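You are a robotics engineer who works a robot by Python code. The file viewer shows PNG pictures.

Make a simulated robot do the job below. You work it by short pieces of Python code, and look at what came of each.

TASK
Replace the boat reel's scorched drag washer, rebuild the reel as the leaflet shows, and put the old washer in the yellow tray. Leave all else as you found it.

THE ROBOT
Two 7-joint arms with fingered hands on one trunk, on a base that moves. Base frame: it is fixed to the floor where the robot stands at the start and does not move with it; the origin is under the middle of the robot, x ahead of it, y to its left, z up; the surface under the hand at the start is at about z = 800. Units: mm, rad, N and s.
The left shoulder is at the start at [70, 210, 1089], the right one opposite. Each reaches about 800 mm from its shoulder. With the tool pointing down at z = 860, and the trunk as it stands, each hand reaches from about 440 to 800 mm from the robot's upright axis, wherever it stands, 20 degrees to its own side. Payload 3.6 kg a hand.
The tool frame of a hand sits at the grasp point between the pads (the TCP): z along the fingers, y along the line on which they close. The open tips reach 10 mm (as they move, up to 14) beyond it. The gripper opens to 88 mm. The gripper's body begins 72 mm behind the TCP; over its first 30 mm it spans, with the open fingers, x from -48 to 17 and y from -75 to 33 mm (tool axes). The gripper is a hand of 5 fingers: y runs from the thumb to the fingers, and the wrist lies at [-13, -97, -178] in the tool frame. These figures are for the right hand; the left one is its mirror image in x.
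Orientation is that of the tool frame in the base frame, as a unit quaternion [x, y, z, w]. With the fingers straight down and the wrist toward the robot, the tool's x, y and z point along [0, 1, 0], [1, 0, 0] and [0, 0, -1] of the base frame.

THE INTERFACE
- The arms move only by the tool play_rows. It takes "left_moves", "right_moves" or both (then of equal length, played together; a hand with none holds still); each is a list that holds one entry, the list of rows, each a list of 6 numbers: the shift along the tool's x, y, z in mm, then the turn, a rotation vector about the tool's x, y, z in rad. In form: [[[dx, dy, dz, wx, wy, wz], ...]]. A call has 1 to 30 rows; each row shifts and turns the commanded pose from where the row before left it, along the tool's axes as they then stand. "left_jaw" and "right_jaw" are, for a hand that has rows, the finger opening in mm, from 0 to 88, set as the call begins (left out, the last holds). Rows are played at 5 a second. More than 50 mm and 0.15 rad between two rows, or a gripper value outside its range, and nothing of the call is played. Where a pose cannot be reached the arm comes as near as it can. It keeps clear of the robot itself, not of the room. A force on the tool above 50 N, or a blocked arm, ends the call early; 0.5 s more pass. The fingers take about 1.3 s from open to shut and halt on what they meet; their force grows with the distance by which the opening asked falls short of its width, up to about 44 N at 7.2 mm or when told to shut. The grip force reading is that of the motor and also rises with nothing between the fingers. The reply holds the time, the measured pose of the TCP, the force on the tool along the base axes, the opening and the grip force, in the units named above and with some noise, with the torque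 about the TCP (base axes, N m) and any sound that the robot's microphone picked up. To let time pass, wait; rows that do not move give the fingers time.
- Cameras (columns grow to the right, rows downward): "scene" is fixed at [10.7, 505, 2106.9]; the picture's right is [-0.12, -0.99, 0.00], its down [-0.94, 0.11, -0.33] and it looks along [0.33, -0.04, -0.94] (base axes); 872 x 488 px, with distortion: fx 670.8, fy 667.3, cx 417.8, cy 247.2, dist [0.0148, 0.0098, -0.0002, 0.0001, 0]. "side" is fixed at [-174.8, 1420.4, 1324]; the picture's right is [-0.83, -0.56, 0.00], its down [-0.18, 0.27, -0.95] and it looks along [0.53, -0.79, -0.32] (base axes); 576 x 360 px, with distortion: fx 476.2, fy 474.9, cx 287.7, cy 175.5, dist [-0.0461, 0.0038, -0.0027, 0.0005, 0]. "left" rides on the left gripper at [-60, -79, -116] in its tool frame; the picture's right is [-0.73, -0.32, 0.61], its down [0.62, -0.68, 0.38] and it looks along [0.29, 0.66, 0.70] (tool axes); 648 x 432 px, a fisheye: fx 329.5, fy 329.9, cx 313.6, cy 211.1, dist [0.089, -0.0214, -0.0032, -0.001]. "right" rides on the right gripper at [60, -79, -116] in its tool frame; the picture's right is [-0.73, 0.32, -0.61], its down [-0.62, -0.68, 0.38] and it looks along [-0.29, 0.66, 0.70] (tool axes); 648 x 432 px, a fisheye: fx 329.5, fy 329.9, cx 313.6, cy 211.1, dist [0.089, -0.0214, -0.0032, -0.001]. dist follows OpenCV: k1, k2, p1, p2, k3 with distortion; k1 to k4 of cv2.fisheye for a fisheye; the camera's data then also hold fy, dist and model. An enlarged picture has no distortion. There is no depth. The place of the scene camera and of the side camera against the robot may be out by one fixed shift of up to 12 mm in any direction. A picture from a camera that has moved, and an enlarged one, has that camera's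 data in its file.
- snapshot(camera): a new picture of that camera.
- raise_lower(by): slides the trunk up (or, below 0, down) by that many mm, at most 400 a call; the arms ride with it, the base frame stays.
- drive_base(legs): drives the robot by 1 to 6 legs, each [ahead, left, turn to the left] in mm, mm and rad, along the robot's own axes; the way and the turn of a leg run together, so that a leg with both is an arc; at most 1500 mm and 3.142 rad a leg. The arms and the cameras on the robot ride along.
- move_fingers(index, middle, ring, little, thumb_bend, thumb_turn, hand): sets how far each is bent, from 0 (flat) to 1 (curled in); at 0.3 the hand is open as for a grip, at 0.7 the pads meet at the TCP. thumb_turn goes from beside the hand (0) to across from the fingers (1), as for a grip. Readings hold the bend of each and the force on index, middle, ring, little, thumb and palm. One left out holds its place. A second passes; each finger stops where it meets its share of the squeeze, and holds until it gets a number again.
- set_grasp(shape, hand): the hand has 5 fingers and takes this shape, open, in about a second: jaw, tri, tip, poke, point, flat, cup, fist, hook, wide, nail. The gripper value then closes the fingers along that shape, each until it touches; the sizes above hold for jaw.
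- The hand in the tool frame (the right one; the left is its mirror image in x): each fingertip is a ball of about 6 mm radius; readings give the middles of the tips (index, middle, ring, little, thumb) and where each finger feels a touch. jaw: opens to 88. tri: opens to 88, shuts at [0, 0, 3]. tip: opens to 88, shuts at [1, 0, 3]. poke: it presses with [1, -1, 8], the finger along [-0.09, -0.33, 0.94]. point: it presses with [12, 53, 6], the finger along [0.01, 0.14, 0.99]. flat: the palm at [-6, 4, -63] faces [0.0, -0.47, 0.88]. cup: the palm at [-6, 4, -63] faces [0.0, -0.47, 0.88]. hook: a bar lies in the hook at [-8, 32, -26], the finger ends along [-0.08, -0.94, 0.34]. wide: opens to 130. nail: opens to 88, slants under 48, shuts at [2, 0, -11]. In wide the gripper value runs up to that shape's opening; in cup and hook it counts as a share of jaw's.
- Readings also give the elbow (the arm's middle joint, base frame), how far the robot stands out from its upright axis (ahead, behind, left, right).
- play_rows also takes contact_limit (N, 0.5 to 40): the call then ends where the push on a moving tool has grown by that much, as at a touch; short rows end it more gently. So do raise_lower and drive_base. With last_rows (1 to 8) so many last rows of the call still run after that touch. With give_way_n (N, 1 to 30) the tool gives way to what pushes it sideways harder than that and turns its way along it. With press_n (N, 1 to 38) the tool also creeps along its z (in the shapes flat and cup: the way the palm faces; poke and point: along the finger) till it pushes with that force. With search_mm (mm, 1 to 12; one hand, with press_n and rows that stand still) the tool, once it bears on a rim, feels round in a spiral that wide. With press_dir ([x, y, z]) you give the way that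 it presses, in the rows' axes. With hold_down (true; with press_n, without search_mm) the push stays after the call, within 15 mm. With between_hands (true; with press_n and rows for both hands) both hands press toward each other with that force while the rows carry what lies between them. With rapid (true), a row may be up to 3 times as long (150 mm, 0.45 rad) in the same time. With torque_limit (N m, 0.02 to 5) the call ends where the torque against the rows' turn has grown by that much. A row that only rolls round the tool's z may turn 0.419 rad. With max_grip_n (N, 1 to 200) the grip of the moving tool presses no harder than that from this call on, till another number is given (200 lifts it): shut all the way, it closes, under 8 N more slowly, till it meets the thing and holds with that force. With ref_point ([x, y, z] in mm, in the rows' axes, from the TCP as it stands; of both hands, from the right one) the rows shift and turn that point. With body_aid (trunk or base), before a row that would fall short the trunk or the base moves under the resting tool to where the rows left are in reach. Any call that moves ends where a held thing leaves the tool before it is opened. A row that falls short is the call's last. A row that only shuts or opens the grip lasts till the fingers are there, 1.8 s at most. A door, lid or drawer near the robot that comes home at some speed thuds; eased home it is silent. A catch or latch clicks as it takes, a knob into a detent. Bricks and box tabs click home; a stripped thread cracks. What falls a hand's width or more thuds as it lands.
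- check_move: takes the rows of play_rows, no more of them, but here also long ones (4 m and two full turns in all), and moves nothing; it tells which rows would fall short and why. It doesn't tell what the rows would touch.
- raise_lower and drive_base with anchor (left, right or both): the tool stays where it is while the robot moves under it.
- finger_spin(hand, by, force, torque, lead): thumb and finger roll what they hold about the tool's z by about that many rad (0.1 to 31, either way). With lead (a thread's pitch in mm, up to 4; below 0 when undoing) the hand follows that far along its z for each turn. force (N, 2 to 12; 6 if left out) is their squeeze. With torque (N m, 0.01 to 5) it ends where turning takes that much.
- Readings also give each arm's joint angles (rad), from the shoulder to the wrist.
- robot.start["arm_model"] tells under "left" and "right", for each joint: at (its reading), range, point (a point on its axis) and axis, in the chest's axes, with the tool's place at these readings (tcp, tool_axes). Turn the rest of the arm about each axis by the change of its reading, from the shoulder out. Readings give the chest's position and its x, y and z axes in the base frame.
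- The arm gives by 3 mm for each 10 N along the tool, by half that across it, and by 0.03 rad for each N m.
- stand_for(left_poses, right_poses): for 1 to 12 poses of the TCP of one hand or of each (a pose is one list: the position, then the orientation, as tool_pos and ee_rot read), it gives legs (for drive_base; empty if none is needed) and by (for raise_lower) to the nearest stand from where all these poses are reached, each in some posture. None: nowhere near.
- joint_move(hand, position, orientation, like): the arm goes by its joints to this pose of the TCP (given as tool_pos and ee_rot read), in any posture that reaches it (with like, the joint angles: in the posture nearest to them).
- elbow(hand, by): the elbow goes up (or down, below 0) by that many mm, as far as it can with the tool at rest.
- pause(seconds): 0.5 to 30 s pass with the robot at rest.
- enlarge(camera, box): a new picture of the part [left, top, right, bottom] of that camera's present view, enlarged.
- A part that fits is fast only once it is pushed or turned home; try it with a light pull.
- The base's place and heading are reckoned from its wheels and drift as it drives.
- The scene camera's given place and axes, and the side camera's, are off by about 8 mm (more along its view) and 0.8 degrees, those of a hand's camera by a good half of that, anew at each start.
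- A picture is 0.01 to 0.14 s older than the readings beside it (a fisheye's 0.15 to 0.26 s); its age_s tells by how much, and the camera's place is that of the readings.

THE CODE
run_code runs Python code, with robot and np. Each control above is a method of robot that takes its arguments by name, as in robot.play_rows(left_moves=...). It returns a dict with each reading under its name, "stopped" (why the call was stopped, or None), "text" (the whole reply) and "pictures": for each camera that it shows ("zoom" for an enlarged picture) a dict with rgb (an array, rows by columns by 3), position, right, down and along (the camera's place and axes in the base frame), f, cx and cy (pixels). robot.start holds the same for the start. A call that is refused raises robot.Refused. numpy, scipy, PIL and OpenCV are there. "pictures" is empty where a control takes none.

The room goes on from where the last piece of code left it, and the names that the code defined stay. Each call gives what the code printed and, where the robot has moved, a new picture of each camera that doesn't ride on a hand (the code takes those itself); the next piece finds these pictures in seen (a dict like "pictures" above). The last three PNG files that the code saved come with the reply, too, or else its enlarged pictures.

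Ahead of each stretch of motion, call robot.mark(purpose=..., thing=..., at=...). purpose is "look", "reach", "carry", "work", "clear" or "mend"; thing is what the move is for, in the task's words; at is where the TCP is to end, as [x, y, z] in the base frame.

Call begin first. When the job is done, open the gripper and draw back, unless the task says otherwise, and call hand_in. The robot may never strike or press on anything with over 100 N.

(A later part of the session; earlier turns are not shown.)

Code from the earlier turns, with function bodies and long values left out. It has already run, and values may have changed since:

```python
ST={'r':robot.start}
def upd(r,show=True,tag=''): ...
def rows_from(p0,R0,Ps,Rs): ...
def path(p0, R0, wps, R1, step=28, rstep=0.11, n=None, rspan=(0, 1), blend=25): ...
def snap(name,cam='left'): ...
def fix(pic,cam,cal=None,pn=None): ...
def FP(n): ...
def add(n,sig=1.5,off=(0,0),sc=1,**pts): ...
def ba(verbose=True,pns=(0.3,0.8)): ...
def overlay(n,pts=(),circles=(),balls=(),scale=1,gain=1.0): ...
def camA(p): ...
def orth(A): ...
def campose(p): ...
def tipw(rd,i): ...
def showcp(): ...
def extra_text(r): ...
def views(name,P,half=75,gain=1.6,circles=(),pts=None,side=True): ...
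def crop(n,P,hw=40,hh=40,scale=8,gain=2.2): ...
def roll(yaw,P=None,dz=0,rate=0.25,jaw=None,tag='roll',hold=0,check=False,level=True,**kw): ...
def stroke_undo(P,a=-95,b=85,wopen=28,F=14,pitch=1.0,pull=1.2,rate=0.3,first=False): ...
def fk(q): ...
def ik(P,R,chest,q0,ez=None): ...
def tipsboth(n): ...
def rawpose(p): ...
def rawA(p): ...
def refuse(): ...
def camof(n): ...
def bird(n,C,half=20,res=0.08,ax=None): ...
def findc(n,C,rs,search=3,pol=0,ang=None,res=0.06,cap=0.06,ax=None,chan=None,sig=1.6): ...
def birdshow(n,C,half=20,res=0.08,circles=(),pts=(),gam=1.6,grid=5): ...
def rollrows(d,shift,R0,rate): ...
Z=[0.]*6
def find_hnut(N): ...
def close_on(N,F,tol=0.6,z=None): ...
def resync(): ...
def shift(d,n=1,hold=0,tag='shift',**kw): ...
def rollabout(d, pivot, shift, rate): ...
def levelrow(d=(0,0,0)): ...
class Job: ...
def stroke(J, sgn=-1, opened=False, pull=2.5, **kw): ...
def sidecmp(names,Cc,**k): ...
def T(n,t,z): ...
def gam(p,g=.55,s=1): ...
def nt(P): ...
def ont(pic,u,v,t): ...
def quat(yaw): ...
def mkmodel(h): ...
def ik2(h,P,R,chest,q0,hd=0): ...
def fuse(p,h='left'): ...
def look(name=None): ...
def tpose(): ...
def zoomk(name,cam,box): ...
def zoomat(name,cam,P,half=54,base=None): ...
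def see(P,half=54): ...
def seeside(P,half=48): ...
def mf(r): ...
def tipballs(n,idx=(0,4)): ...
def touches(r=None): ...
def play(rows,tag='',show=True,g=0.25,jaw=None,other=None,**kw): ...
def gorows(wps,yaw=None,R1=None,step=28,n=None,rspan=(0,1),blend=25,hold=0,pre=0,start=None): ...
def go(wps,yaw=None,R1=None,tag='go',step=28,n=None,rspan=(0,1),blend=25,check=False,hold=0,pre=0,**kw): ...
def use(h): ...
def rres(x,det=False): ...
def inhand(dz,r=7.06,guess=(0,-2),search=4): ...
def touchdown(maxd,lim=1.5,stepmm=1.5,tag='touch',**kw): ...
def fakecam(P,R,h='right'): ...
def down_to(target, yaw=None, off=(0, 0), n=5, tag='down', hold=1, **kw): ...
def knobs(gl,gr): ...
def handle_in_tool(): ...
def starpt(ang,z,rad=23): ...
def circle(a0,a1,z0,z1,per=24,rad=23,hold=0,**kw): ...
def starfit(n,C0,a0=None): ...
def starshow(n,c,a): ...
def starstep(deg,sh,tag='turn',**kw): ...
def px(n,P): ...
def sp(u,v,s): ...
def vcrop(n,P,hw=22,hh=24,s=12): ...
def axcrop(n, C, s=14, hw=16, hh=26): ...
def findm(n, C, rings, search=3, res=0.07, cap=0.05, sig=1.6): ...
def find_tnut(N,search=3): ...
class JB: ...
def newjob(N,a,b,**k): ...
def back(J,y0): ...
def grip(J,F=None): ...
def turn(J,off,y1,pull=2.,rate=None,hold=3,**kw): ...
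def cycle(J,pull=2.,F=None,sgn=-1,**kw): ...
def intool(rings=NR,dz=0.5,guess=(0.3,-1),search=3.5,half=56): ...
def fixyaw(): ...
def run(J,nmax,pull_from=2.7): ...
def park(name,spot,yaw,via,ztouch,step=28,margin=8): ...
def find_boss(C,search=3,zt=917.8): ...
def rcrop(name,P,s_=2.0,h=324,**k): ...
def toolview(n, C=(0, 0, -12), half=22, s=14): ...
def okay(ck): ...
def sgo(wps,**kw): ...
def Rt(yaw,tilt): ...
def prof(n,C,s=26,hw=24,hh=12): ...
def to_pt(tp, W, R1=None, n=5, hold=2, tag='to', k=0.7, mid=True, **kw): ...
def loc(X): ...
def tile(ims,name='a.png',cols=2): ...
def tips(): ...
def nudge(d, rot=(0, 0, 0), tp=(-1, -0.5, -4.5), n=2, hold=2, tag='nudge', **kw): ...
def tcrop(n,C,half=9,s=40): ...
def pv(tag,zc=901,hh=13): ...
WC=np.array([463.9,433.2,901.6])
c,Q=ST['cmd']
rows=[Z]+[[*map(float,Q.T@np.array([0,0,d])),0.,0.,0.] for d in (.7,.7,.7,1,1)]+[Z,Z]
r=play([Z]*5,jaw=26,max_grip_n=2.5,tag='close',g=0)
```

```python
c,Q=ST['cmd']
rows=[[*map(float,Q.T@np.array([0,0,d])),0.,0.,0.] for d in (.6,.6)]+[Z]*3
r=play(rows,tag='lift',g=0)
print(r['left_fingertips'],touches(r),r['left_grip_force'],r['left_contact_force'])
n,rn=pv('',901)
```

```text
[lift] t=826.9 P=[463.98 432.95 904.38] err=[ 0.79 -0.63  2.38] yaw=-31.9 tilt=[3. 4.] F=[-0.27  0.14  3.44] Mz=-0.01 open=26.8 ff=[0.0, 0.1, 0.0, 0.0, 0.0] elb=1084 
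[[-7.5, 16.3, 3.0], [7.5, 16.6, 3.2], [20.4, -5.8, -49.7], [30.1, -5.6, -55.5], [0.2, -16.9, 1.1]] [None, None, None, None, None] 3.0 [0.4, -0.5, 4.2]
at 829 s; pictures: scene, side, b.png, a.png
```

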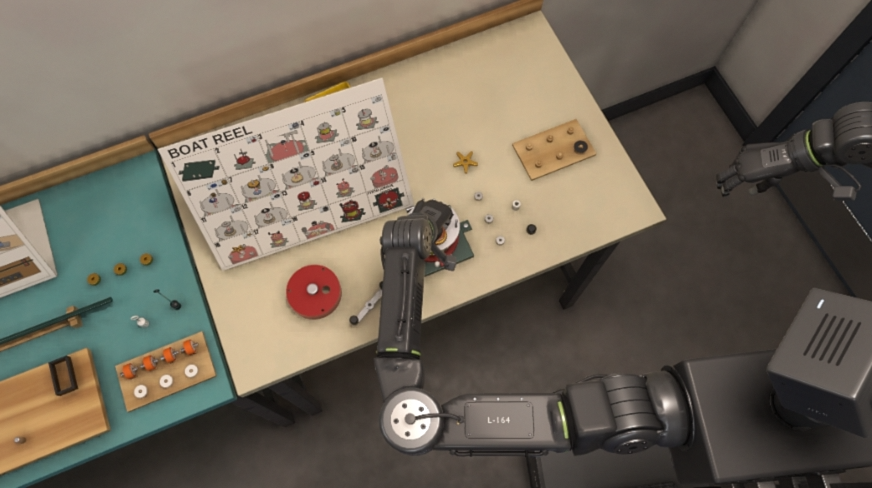

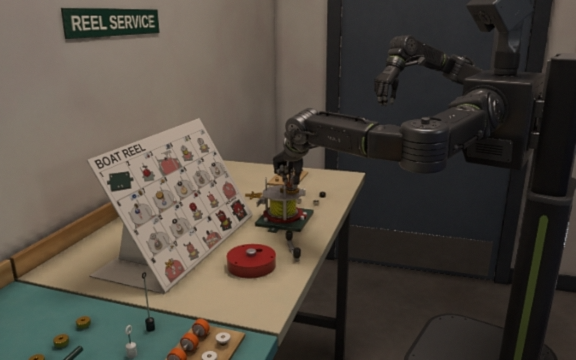

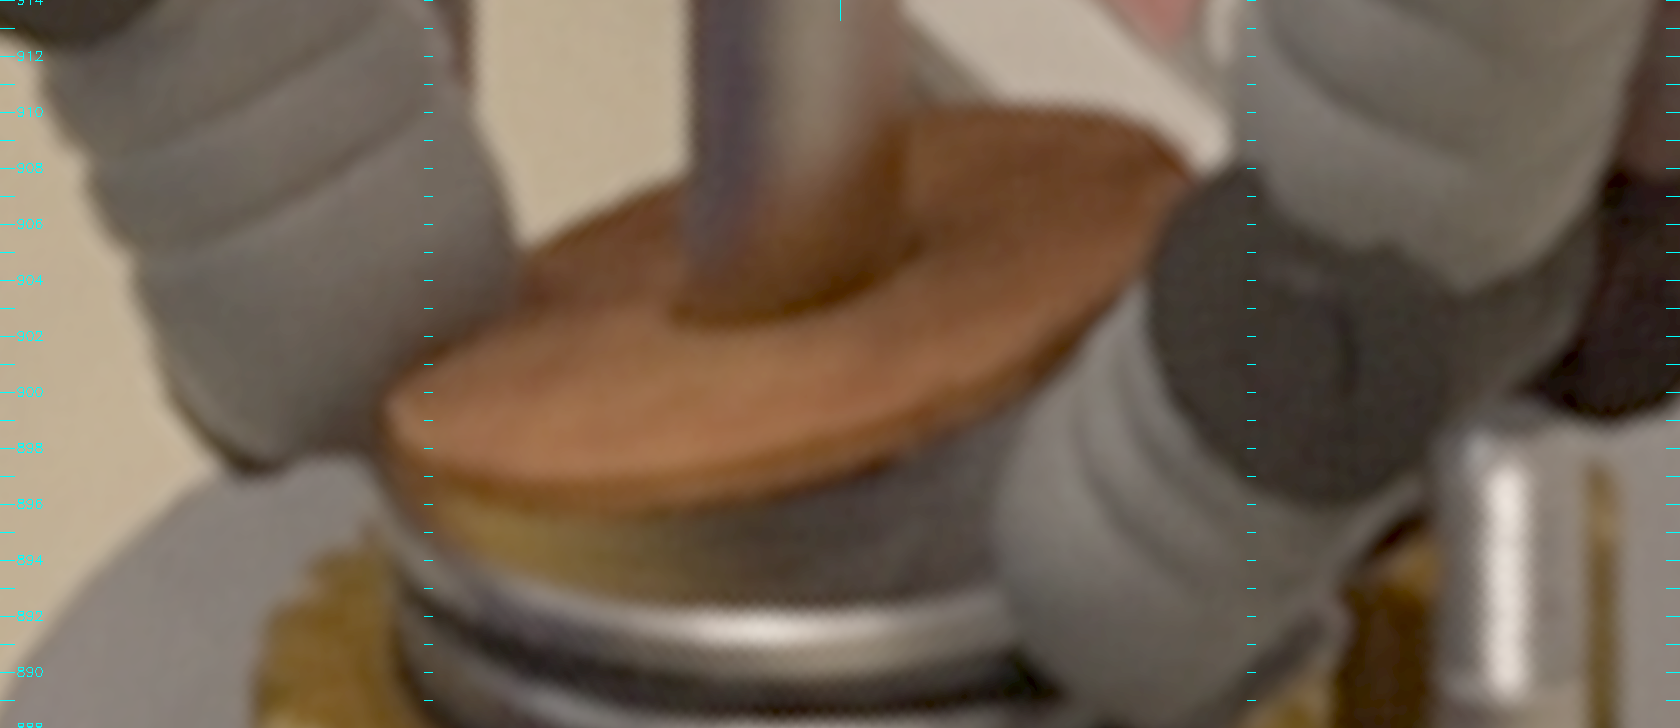

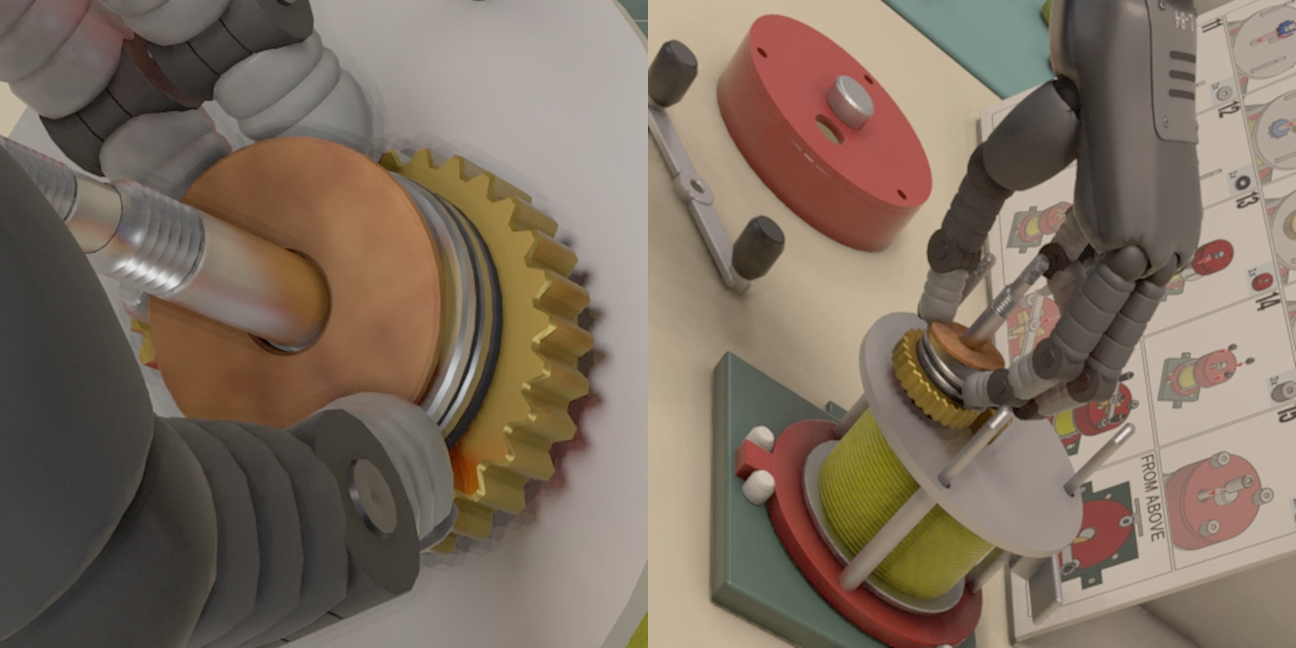

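```python
c,Q=ST['cmd']
rows=[[*map(float,Q.T@np.array([0,0,d])),0.,0.,0.] for d in (9,4)]+[Z,Z]
r=play(rows,tag='lift',g=0)
print(r['left_fingertips'],touches(r),r['left_grip_force'],r['left_contact_force'])
n,rn=pv('',909,18)
```

```text
[lift] t=833.9 P=[463.8  433.82 914.04] err=[ 0.61  0.24 -0.96] yaw=-31.9 tilt=[3. 2.] F=[-0.83  0.34  0.71] Mz=0.0 open=24.8 ff=[0.0, 0.1, 0.0, 0.1, 0.1] elb=1084 ['stopped in row 4 (left hand): the held thing left the tool; the commanded pose is now the measured one']
[[-7.2, 19.8, 4.3], [7.4, 18.3, 2.6], [21.1, -6.3, -46.5], [29.8, -6.9, -52.3], [0.4, -19.8, 2.6]] [None, None, None, None, None] 0.2 [-0.3, 0.1, -0.5]
at 834 s; pictures: scene, side, b.png, a.png
```

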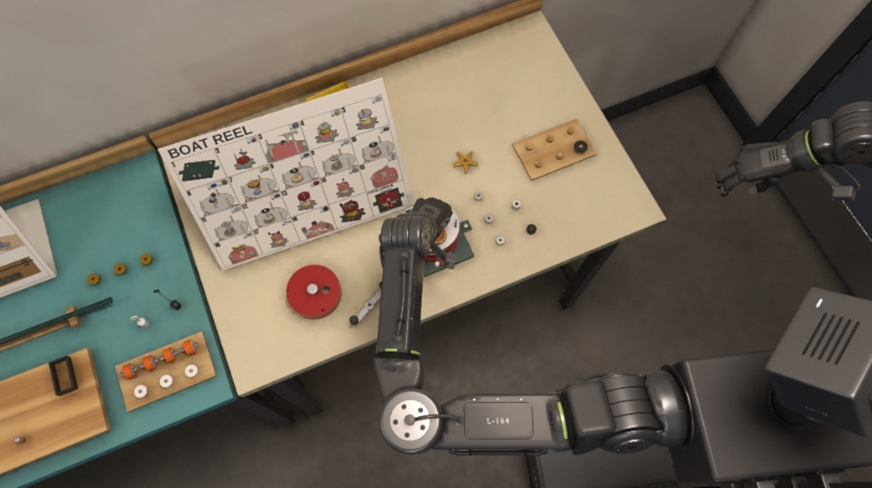

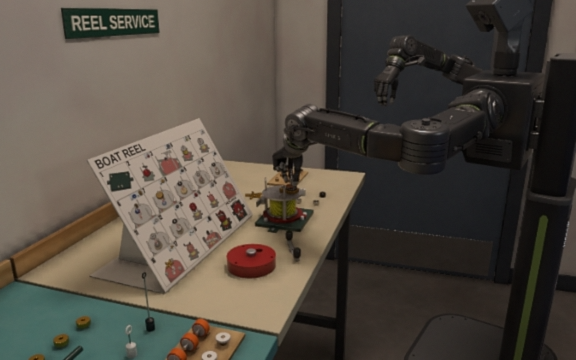

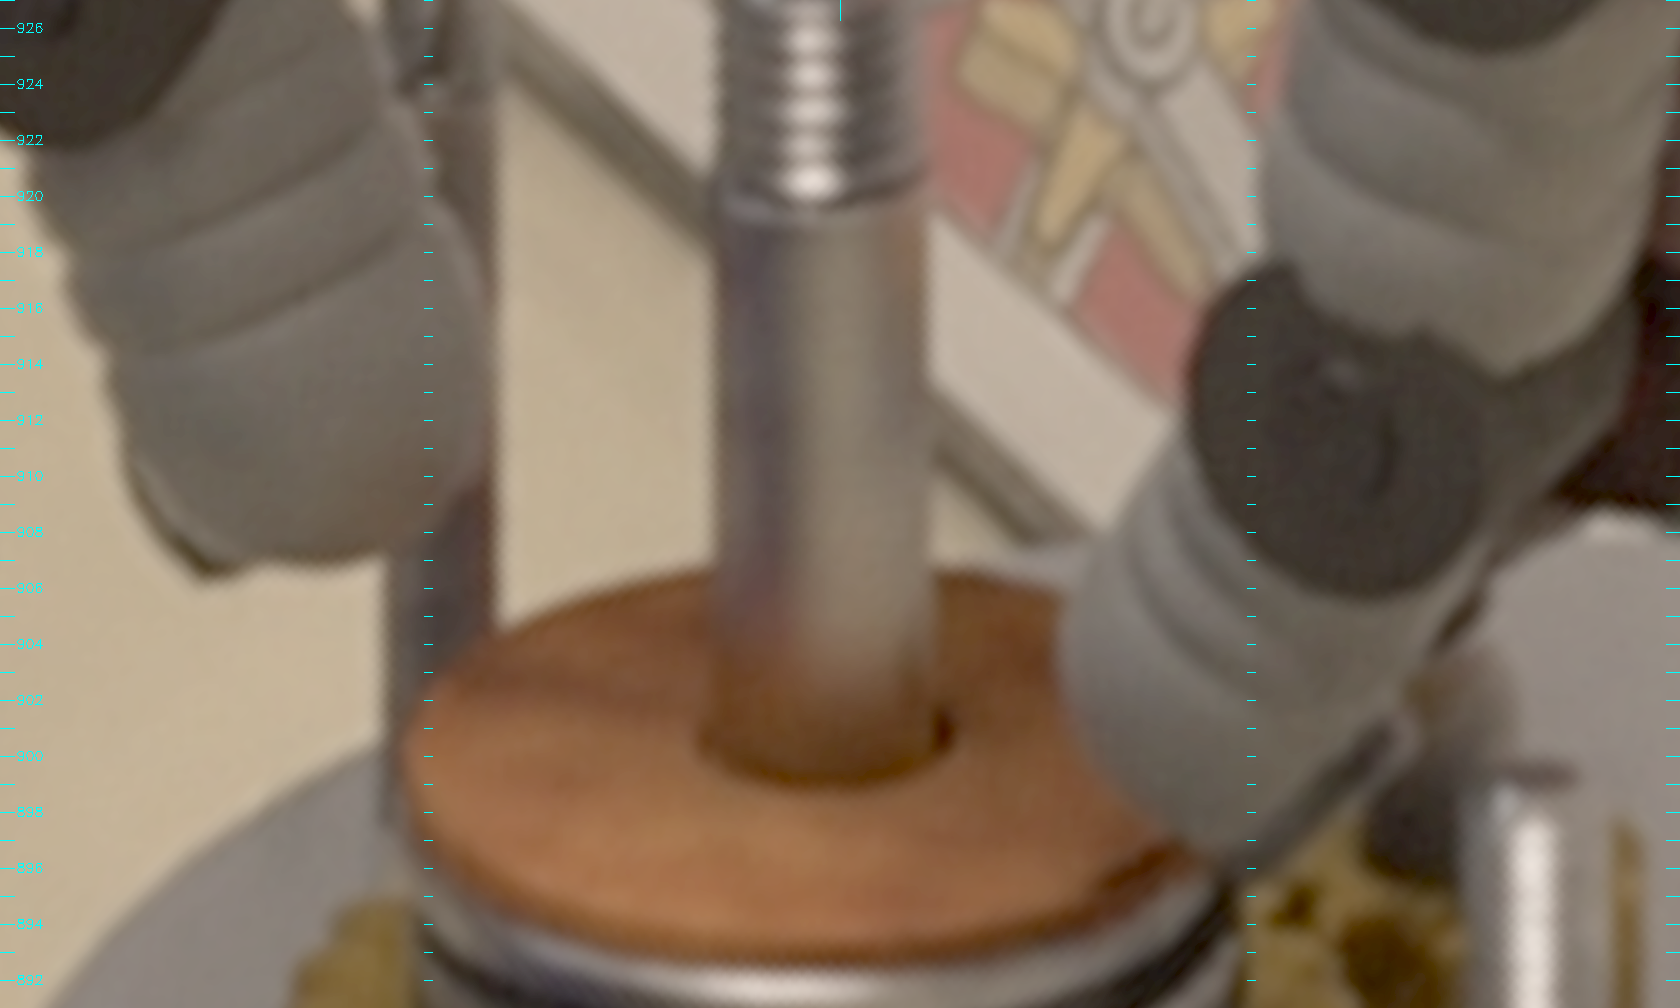

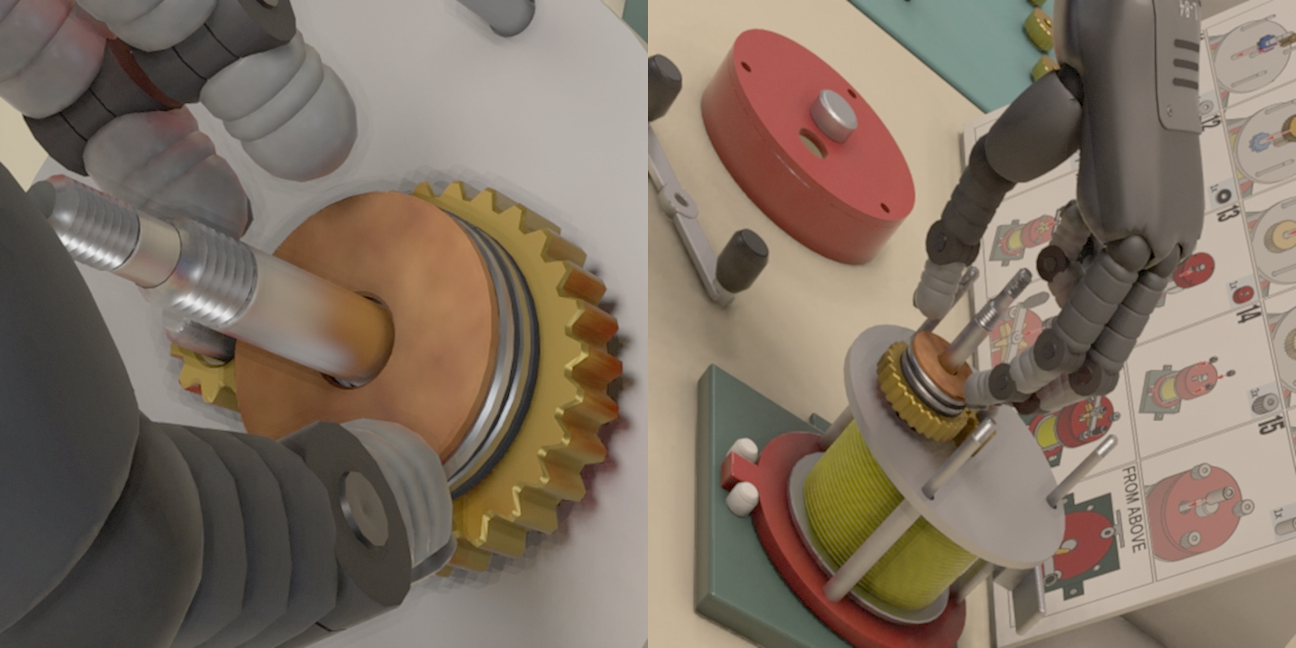

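```python
robot.mark(purpose='mend',thing='scorched drag washer',at=[464.3,433.2,901.4])
P,R=tpose();resync()
r=nudge([464.3-P[0],433.1-P[1],901.1-P[2]],rot=(-0.028,0,0),tp=(0,0,3),n=4,hold=2,g=0,jaw=33)
print(r['left_fingertips'])
n,rn=pv('',901)
c,s=findm(n,WC,[(15,1,0),(4.6,.5,0)],search=3);print(c,s,loc(c))
```

```text
[nudge] t=835.2 P=[464.37 432.71 901.15] err=[ 0.14 -0.43  0.05] yaw=-31.9 tilt=[ 23. -10.] F=[0.02 0.39 0.02] Mz=0.04 open=31.9 ff=[0.0, 0.0, 0.0, 0.1, 0.1] elb=1065 
[[-8.4, 23.9, 4.5], [6.2, 21.8, 2.5], [21.1, -6.3, -46.5], [29.8, -6.9, -52.3], [0.1, -22.8, 2.5]]
[464.04 433.72 901.6 ] 0.73 [ 0.69 -0.81 -0.46]
at 835 s; pictures: scene, side, b.png, a.png
```

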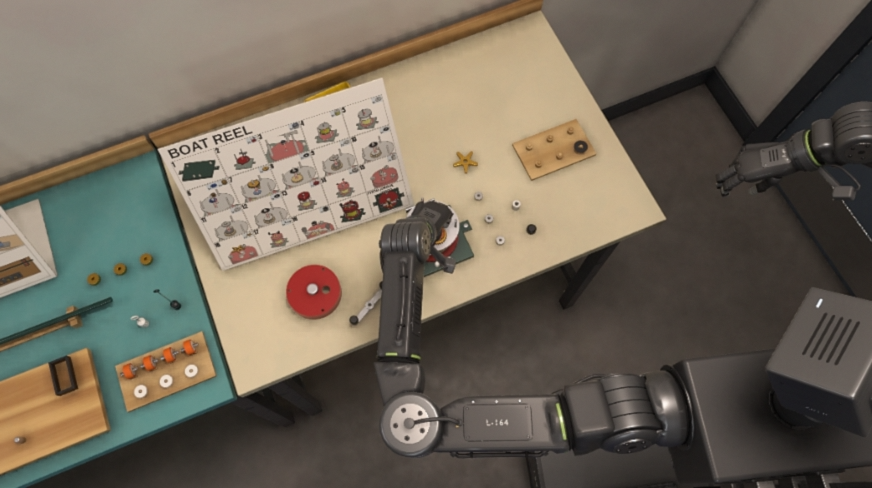

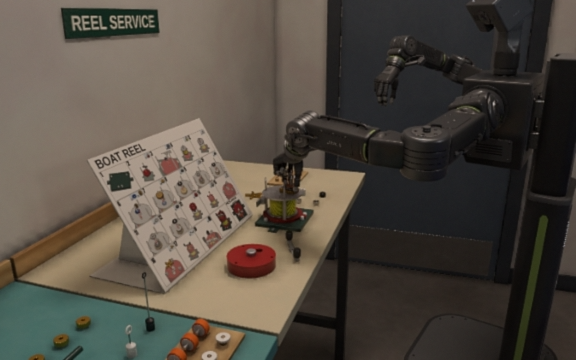

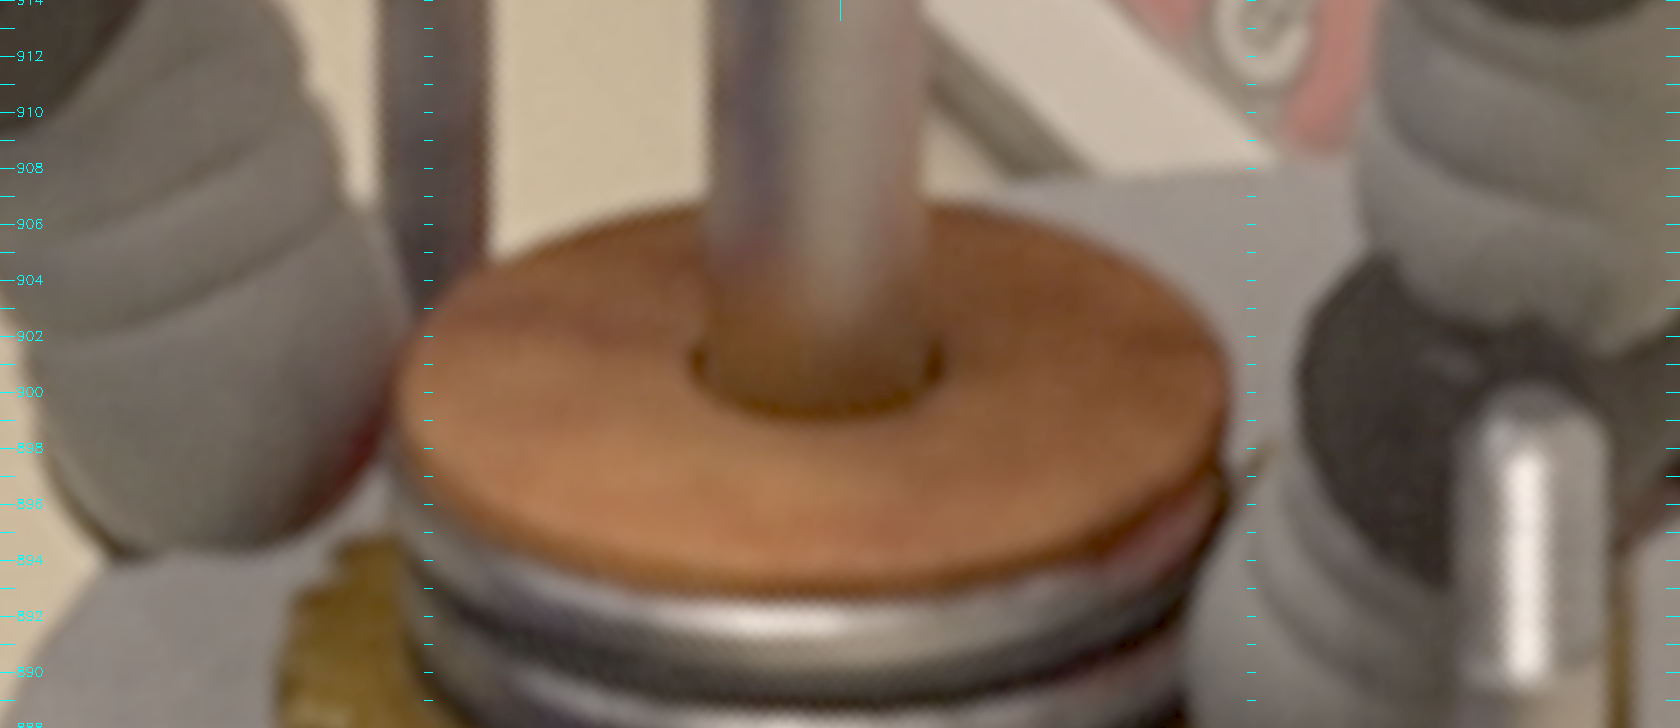

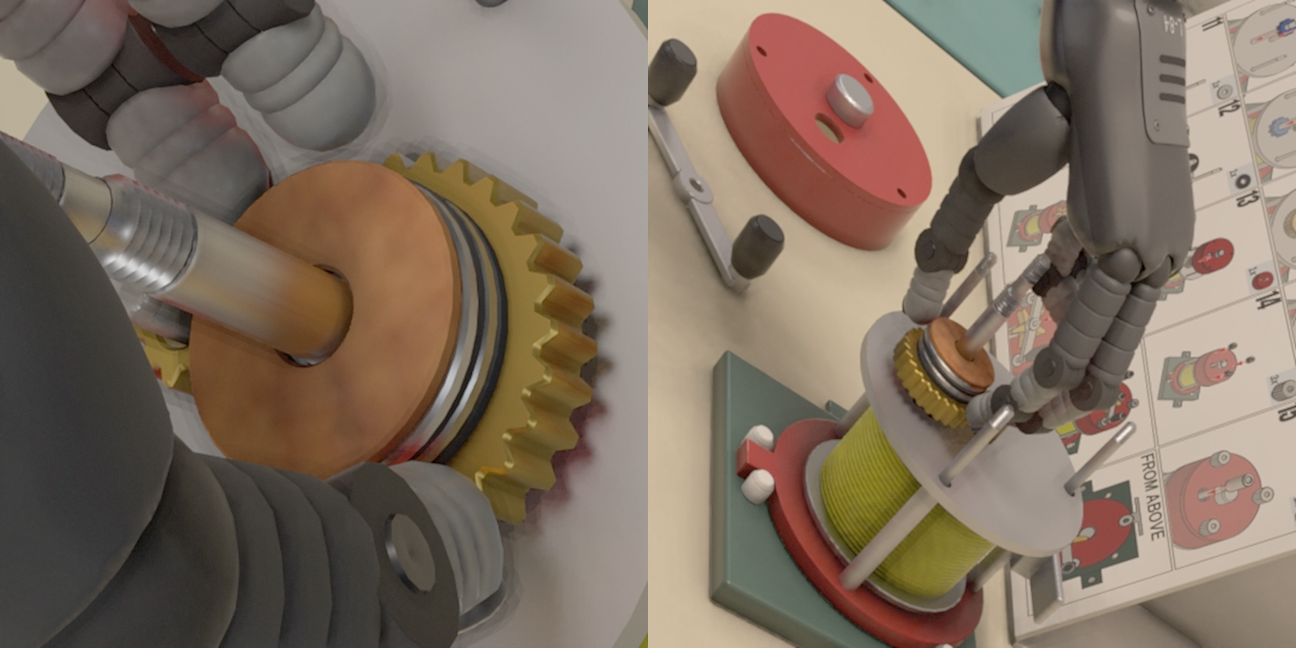

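```python
robot.mark(purpose='work',thing='scorched drag washer',at=[464.0,433.5,901.2])
r=play([[0.6,-0.7,0.,0.,0.,0.]]+[Z]*4,jaw=23,max_grip_n=3,tag='close',g=0)
print(r['left_fingertips'],touches(r),r['left_grip_force'],r['left_contact_force'])
n,rn=pv('',901)
```

```text
[close] t=837.3 P=[465.09 433.3  905.63] err=[ 1.14 -0.72  4.55] yaw=-31.8 tilt=[ 25. -10.] F=[-0.33 -0.08  2.63] Mz=0.01 open=22.0 ff=[0.1, 0.0, 0.0, 0.1, 0.5] elb=1069 
[[-7.0, 16.0, 2.7], [7.9, 16.3, 3.3], [20.6, -5.0, -51.7], [30.9, -6.2, -55.6], [0.0, -16.8, 2.2]] [None, None, None, None, [0.1, -14.0, 3.0]] 0.9 [-0.5, 0.7, 6.9]
at 839 s; pictures: scene, side, b.png, a.png
```

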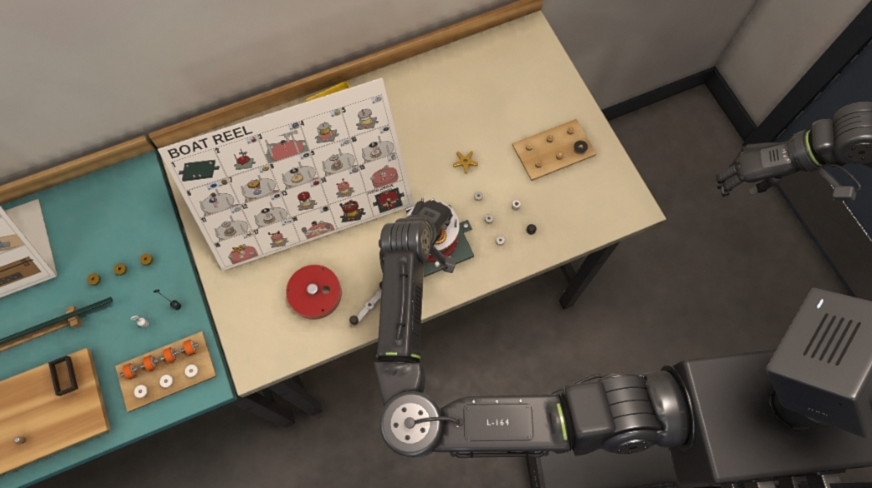

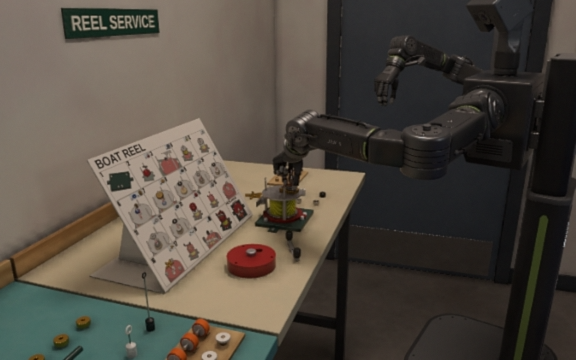

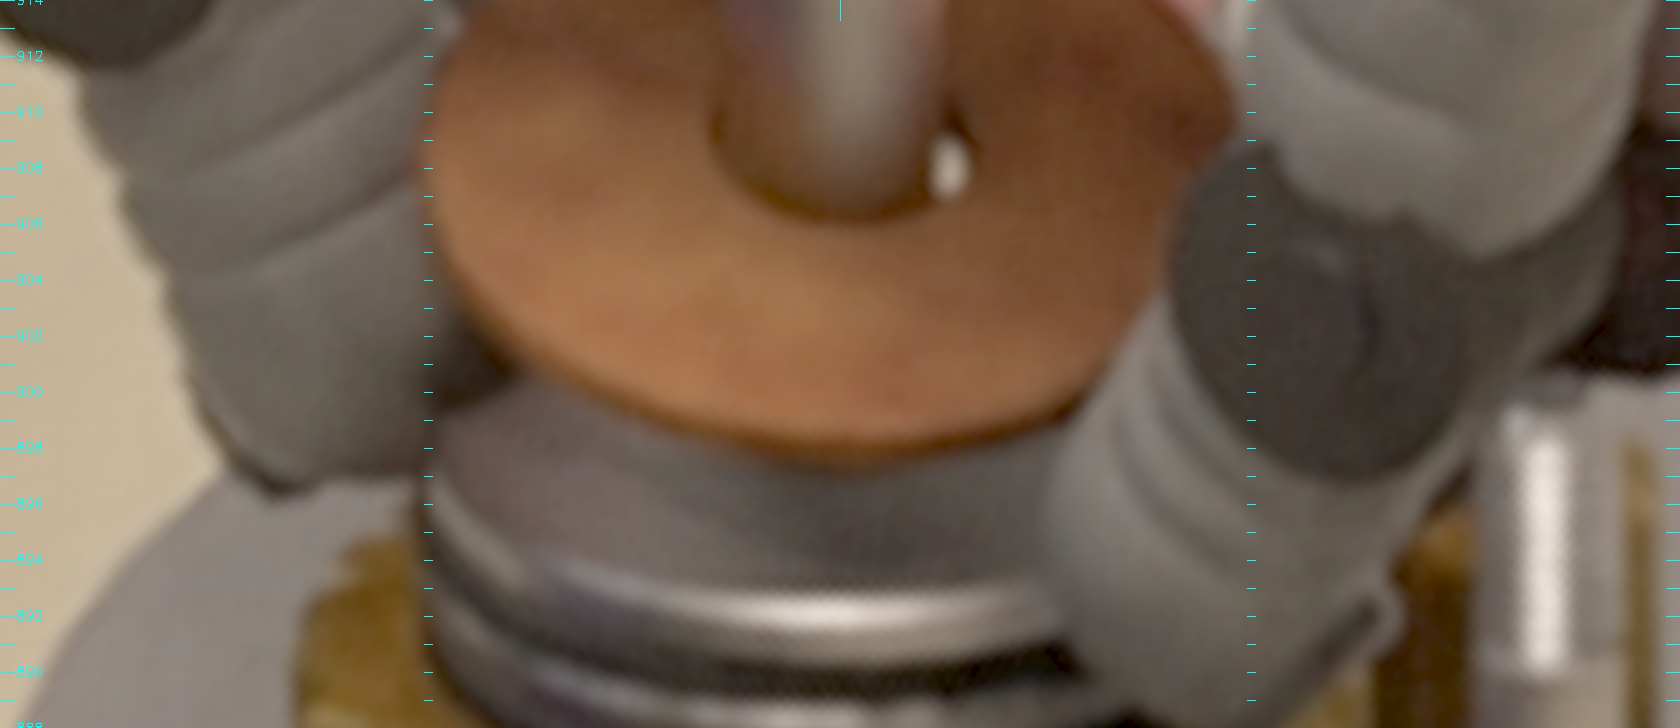

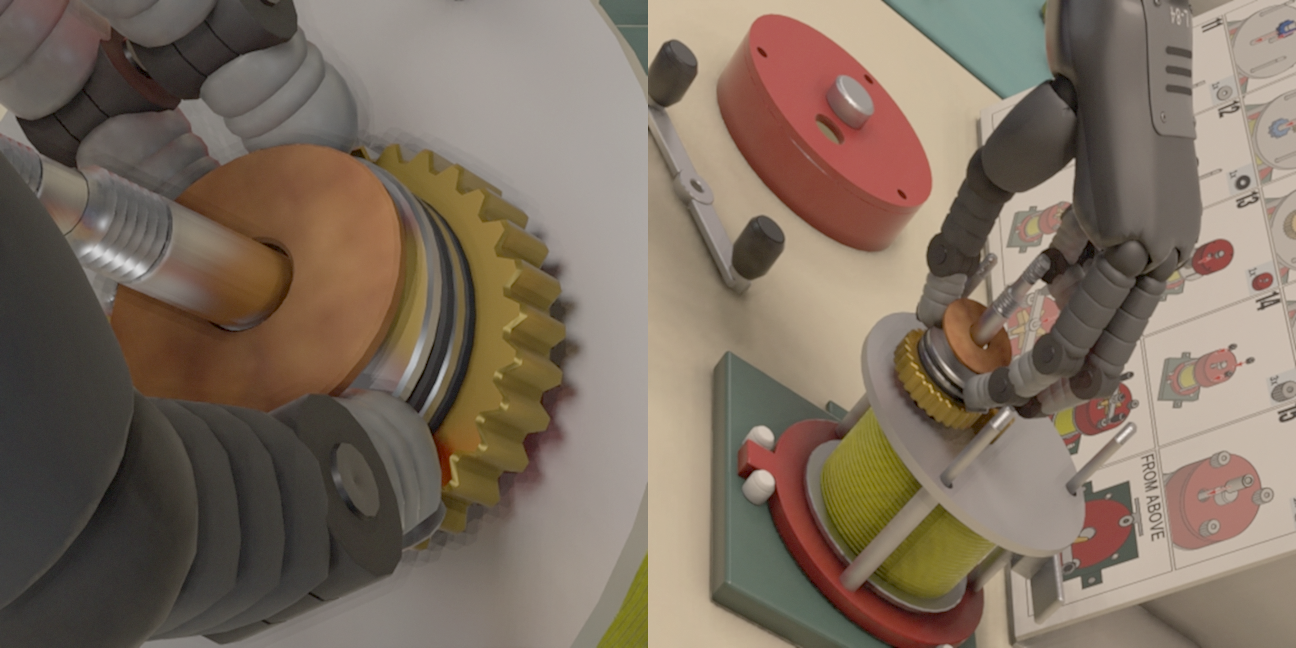

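```python
c,Q=ST['cmd']
rows=[[*map(float,Q.T@np.array([0,0,d])),0.,0.,0.] for d in (5,5,3)]+[Z,Z]
r=play(rows,tag='lift',g=0)
print(r['left_fingertips'],touches(r),r['left_grip_force'],r['left_contact_force'])
n,rn=pv('',913,18)
```

```text
[lift] t=840.6 P=[464.18 434.14 913.92] err=[ 0.23  0.12 -0.16] yaw=-31.9 tilt=[ 23. -10.] F=[0.46 0.08 0.29] Mz=-0.01 open=22.9 ff=[0.1, 0.1, 0.1, 0.1, 0.0] elb=1063 ['stopped in row 5 (left hand): the held thing left the tool; the commanded pose is now the measured one']
[[-7.3, 17.9, 3.8], [7.0, 18.0, 2.5], [21.7, -6.0, -46.5], [30.8, -6.8, -52.4], [-0.4, -17.8, 1.8]] [None, None, None, None, None] 0.0 [0.5, -0.1, 0.0]
at 841 s; pictures: scene, side, b.png, a.png
```

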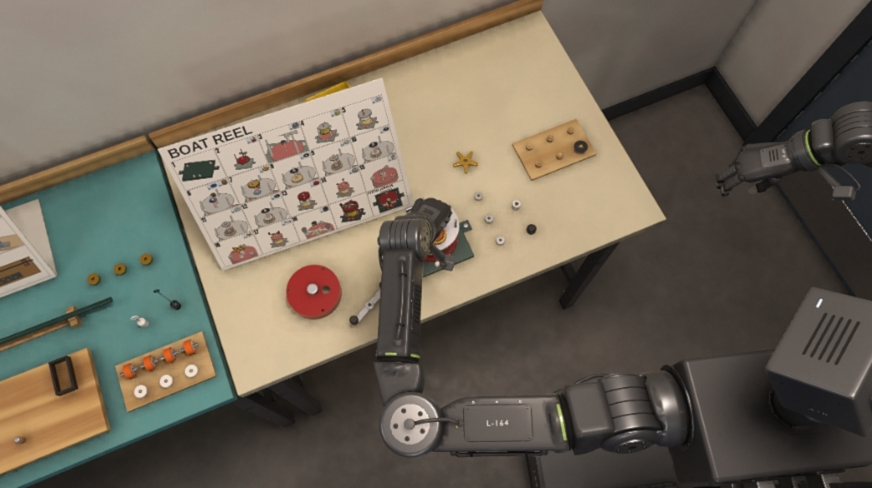

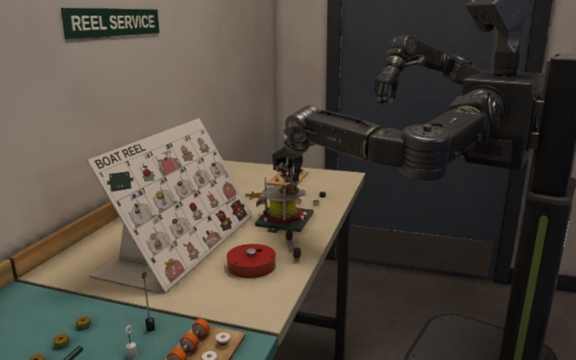

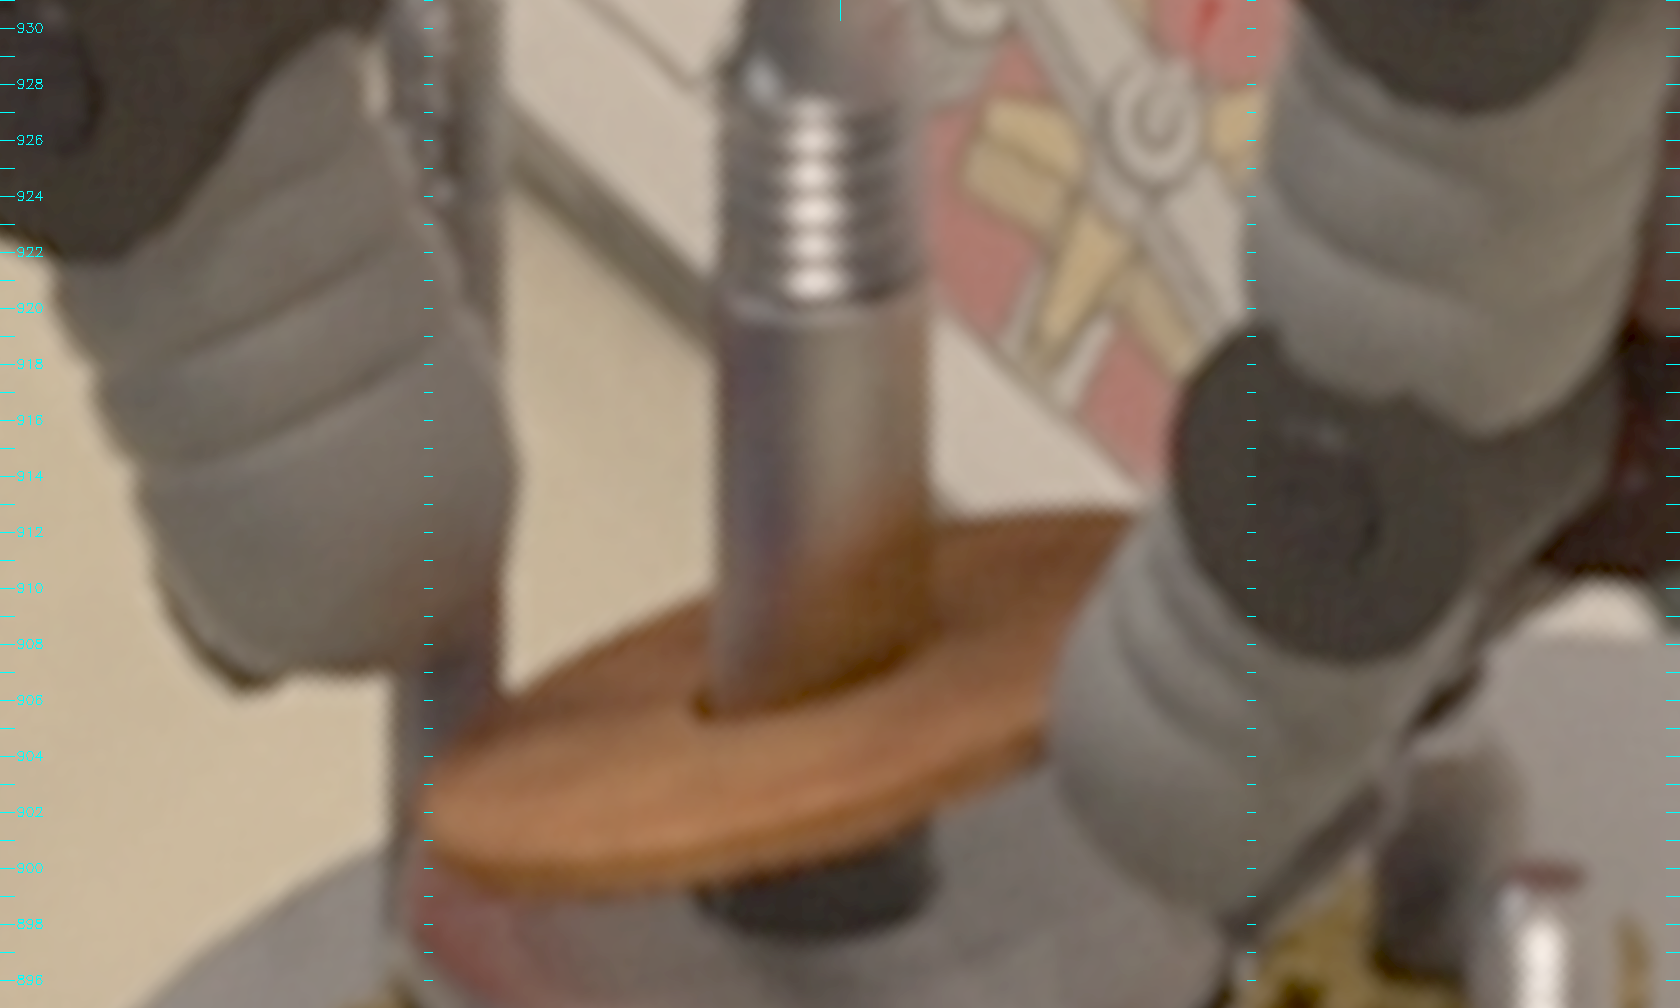

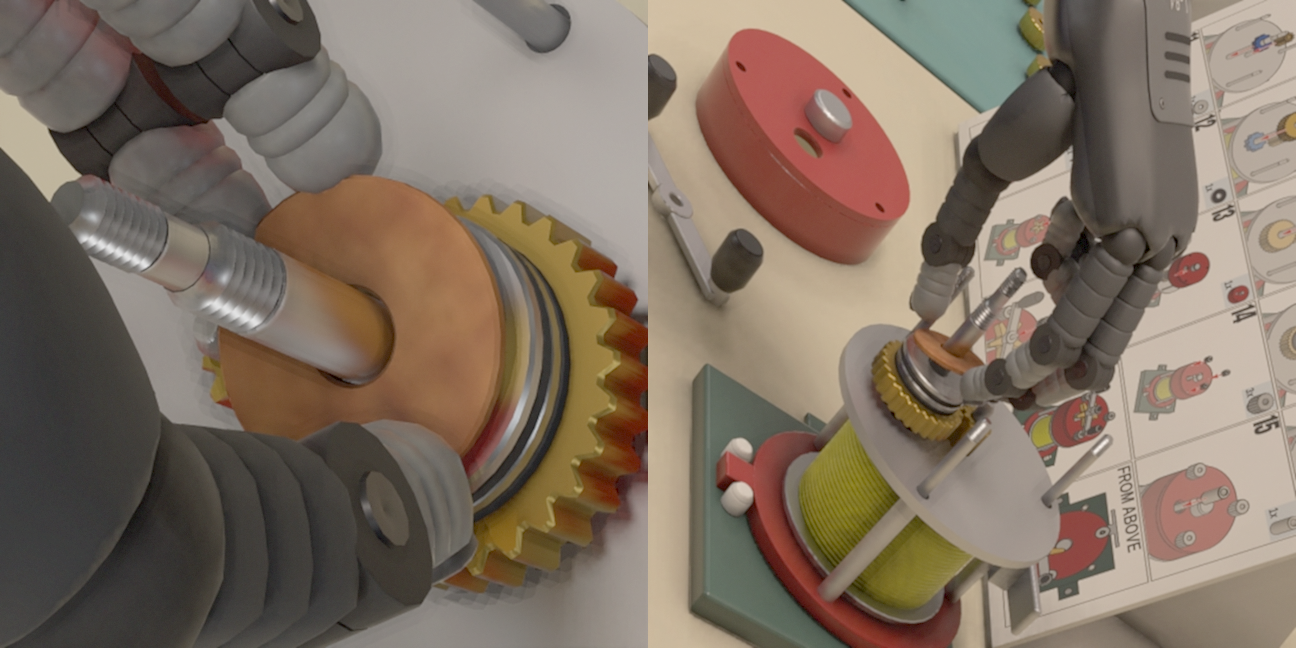

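```python
robot.mark(purpose='mend',thing='scorched drag washer',at=[464.2,433.4,902.])
P,R=tpose();resync()
r=nudge([464.1-P[0],433.6-P[1],902.0-P[2]],tp=(0,0,3),n=4,hold=2,g=0,jaw=33)
print(r['left_fingertips'])
n,rn=pv('',901)
c,s=findm(n,WC,[(15,1,0),(4.6,.5,0)],search=3);print(c,s,loc(c))
```

```text
[nudge] t=842.0 P=[464.08 434.58 903.08] err=[-0.02  0.98  1.08] yaw=-31.9 tilt=[ 22. -10.] F=[ 0.14 -0.35 -0.18] Mz=0.01 open=32.1 ff=[0.1, 0.0, 0.0, 0.1, 0.0] elb=1067 
[[-7.4, 22.6, 3.2], [6.5, 22.7, 3.1], [21.7, -6.0, -46.5], [30.8, -6.8, -52.4], [-0.2, -22.6, 2.4]]
[464.42 434.35 901.6 ] 0.74 [-0.01  0.38  1.49]
at 842 s; pictures: scene, side, b.png, a.png
```

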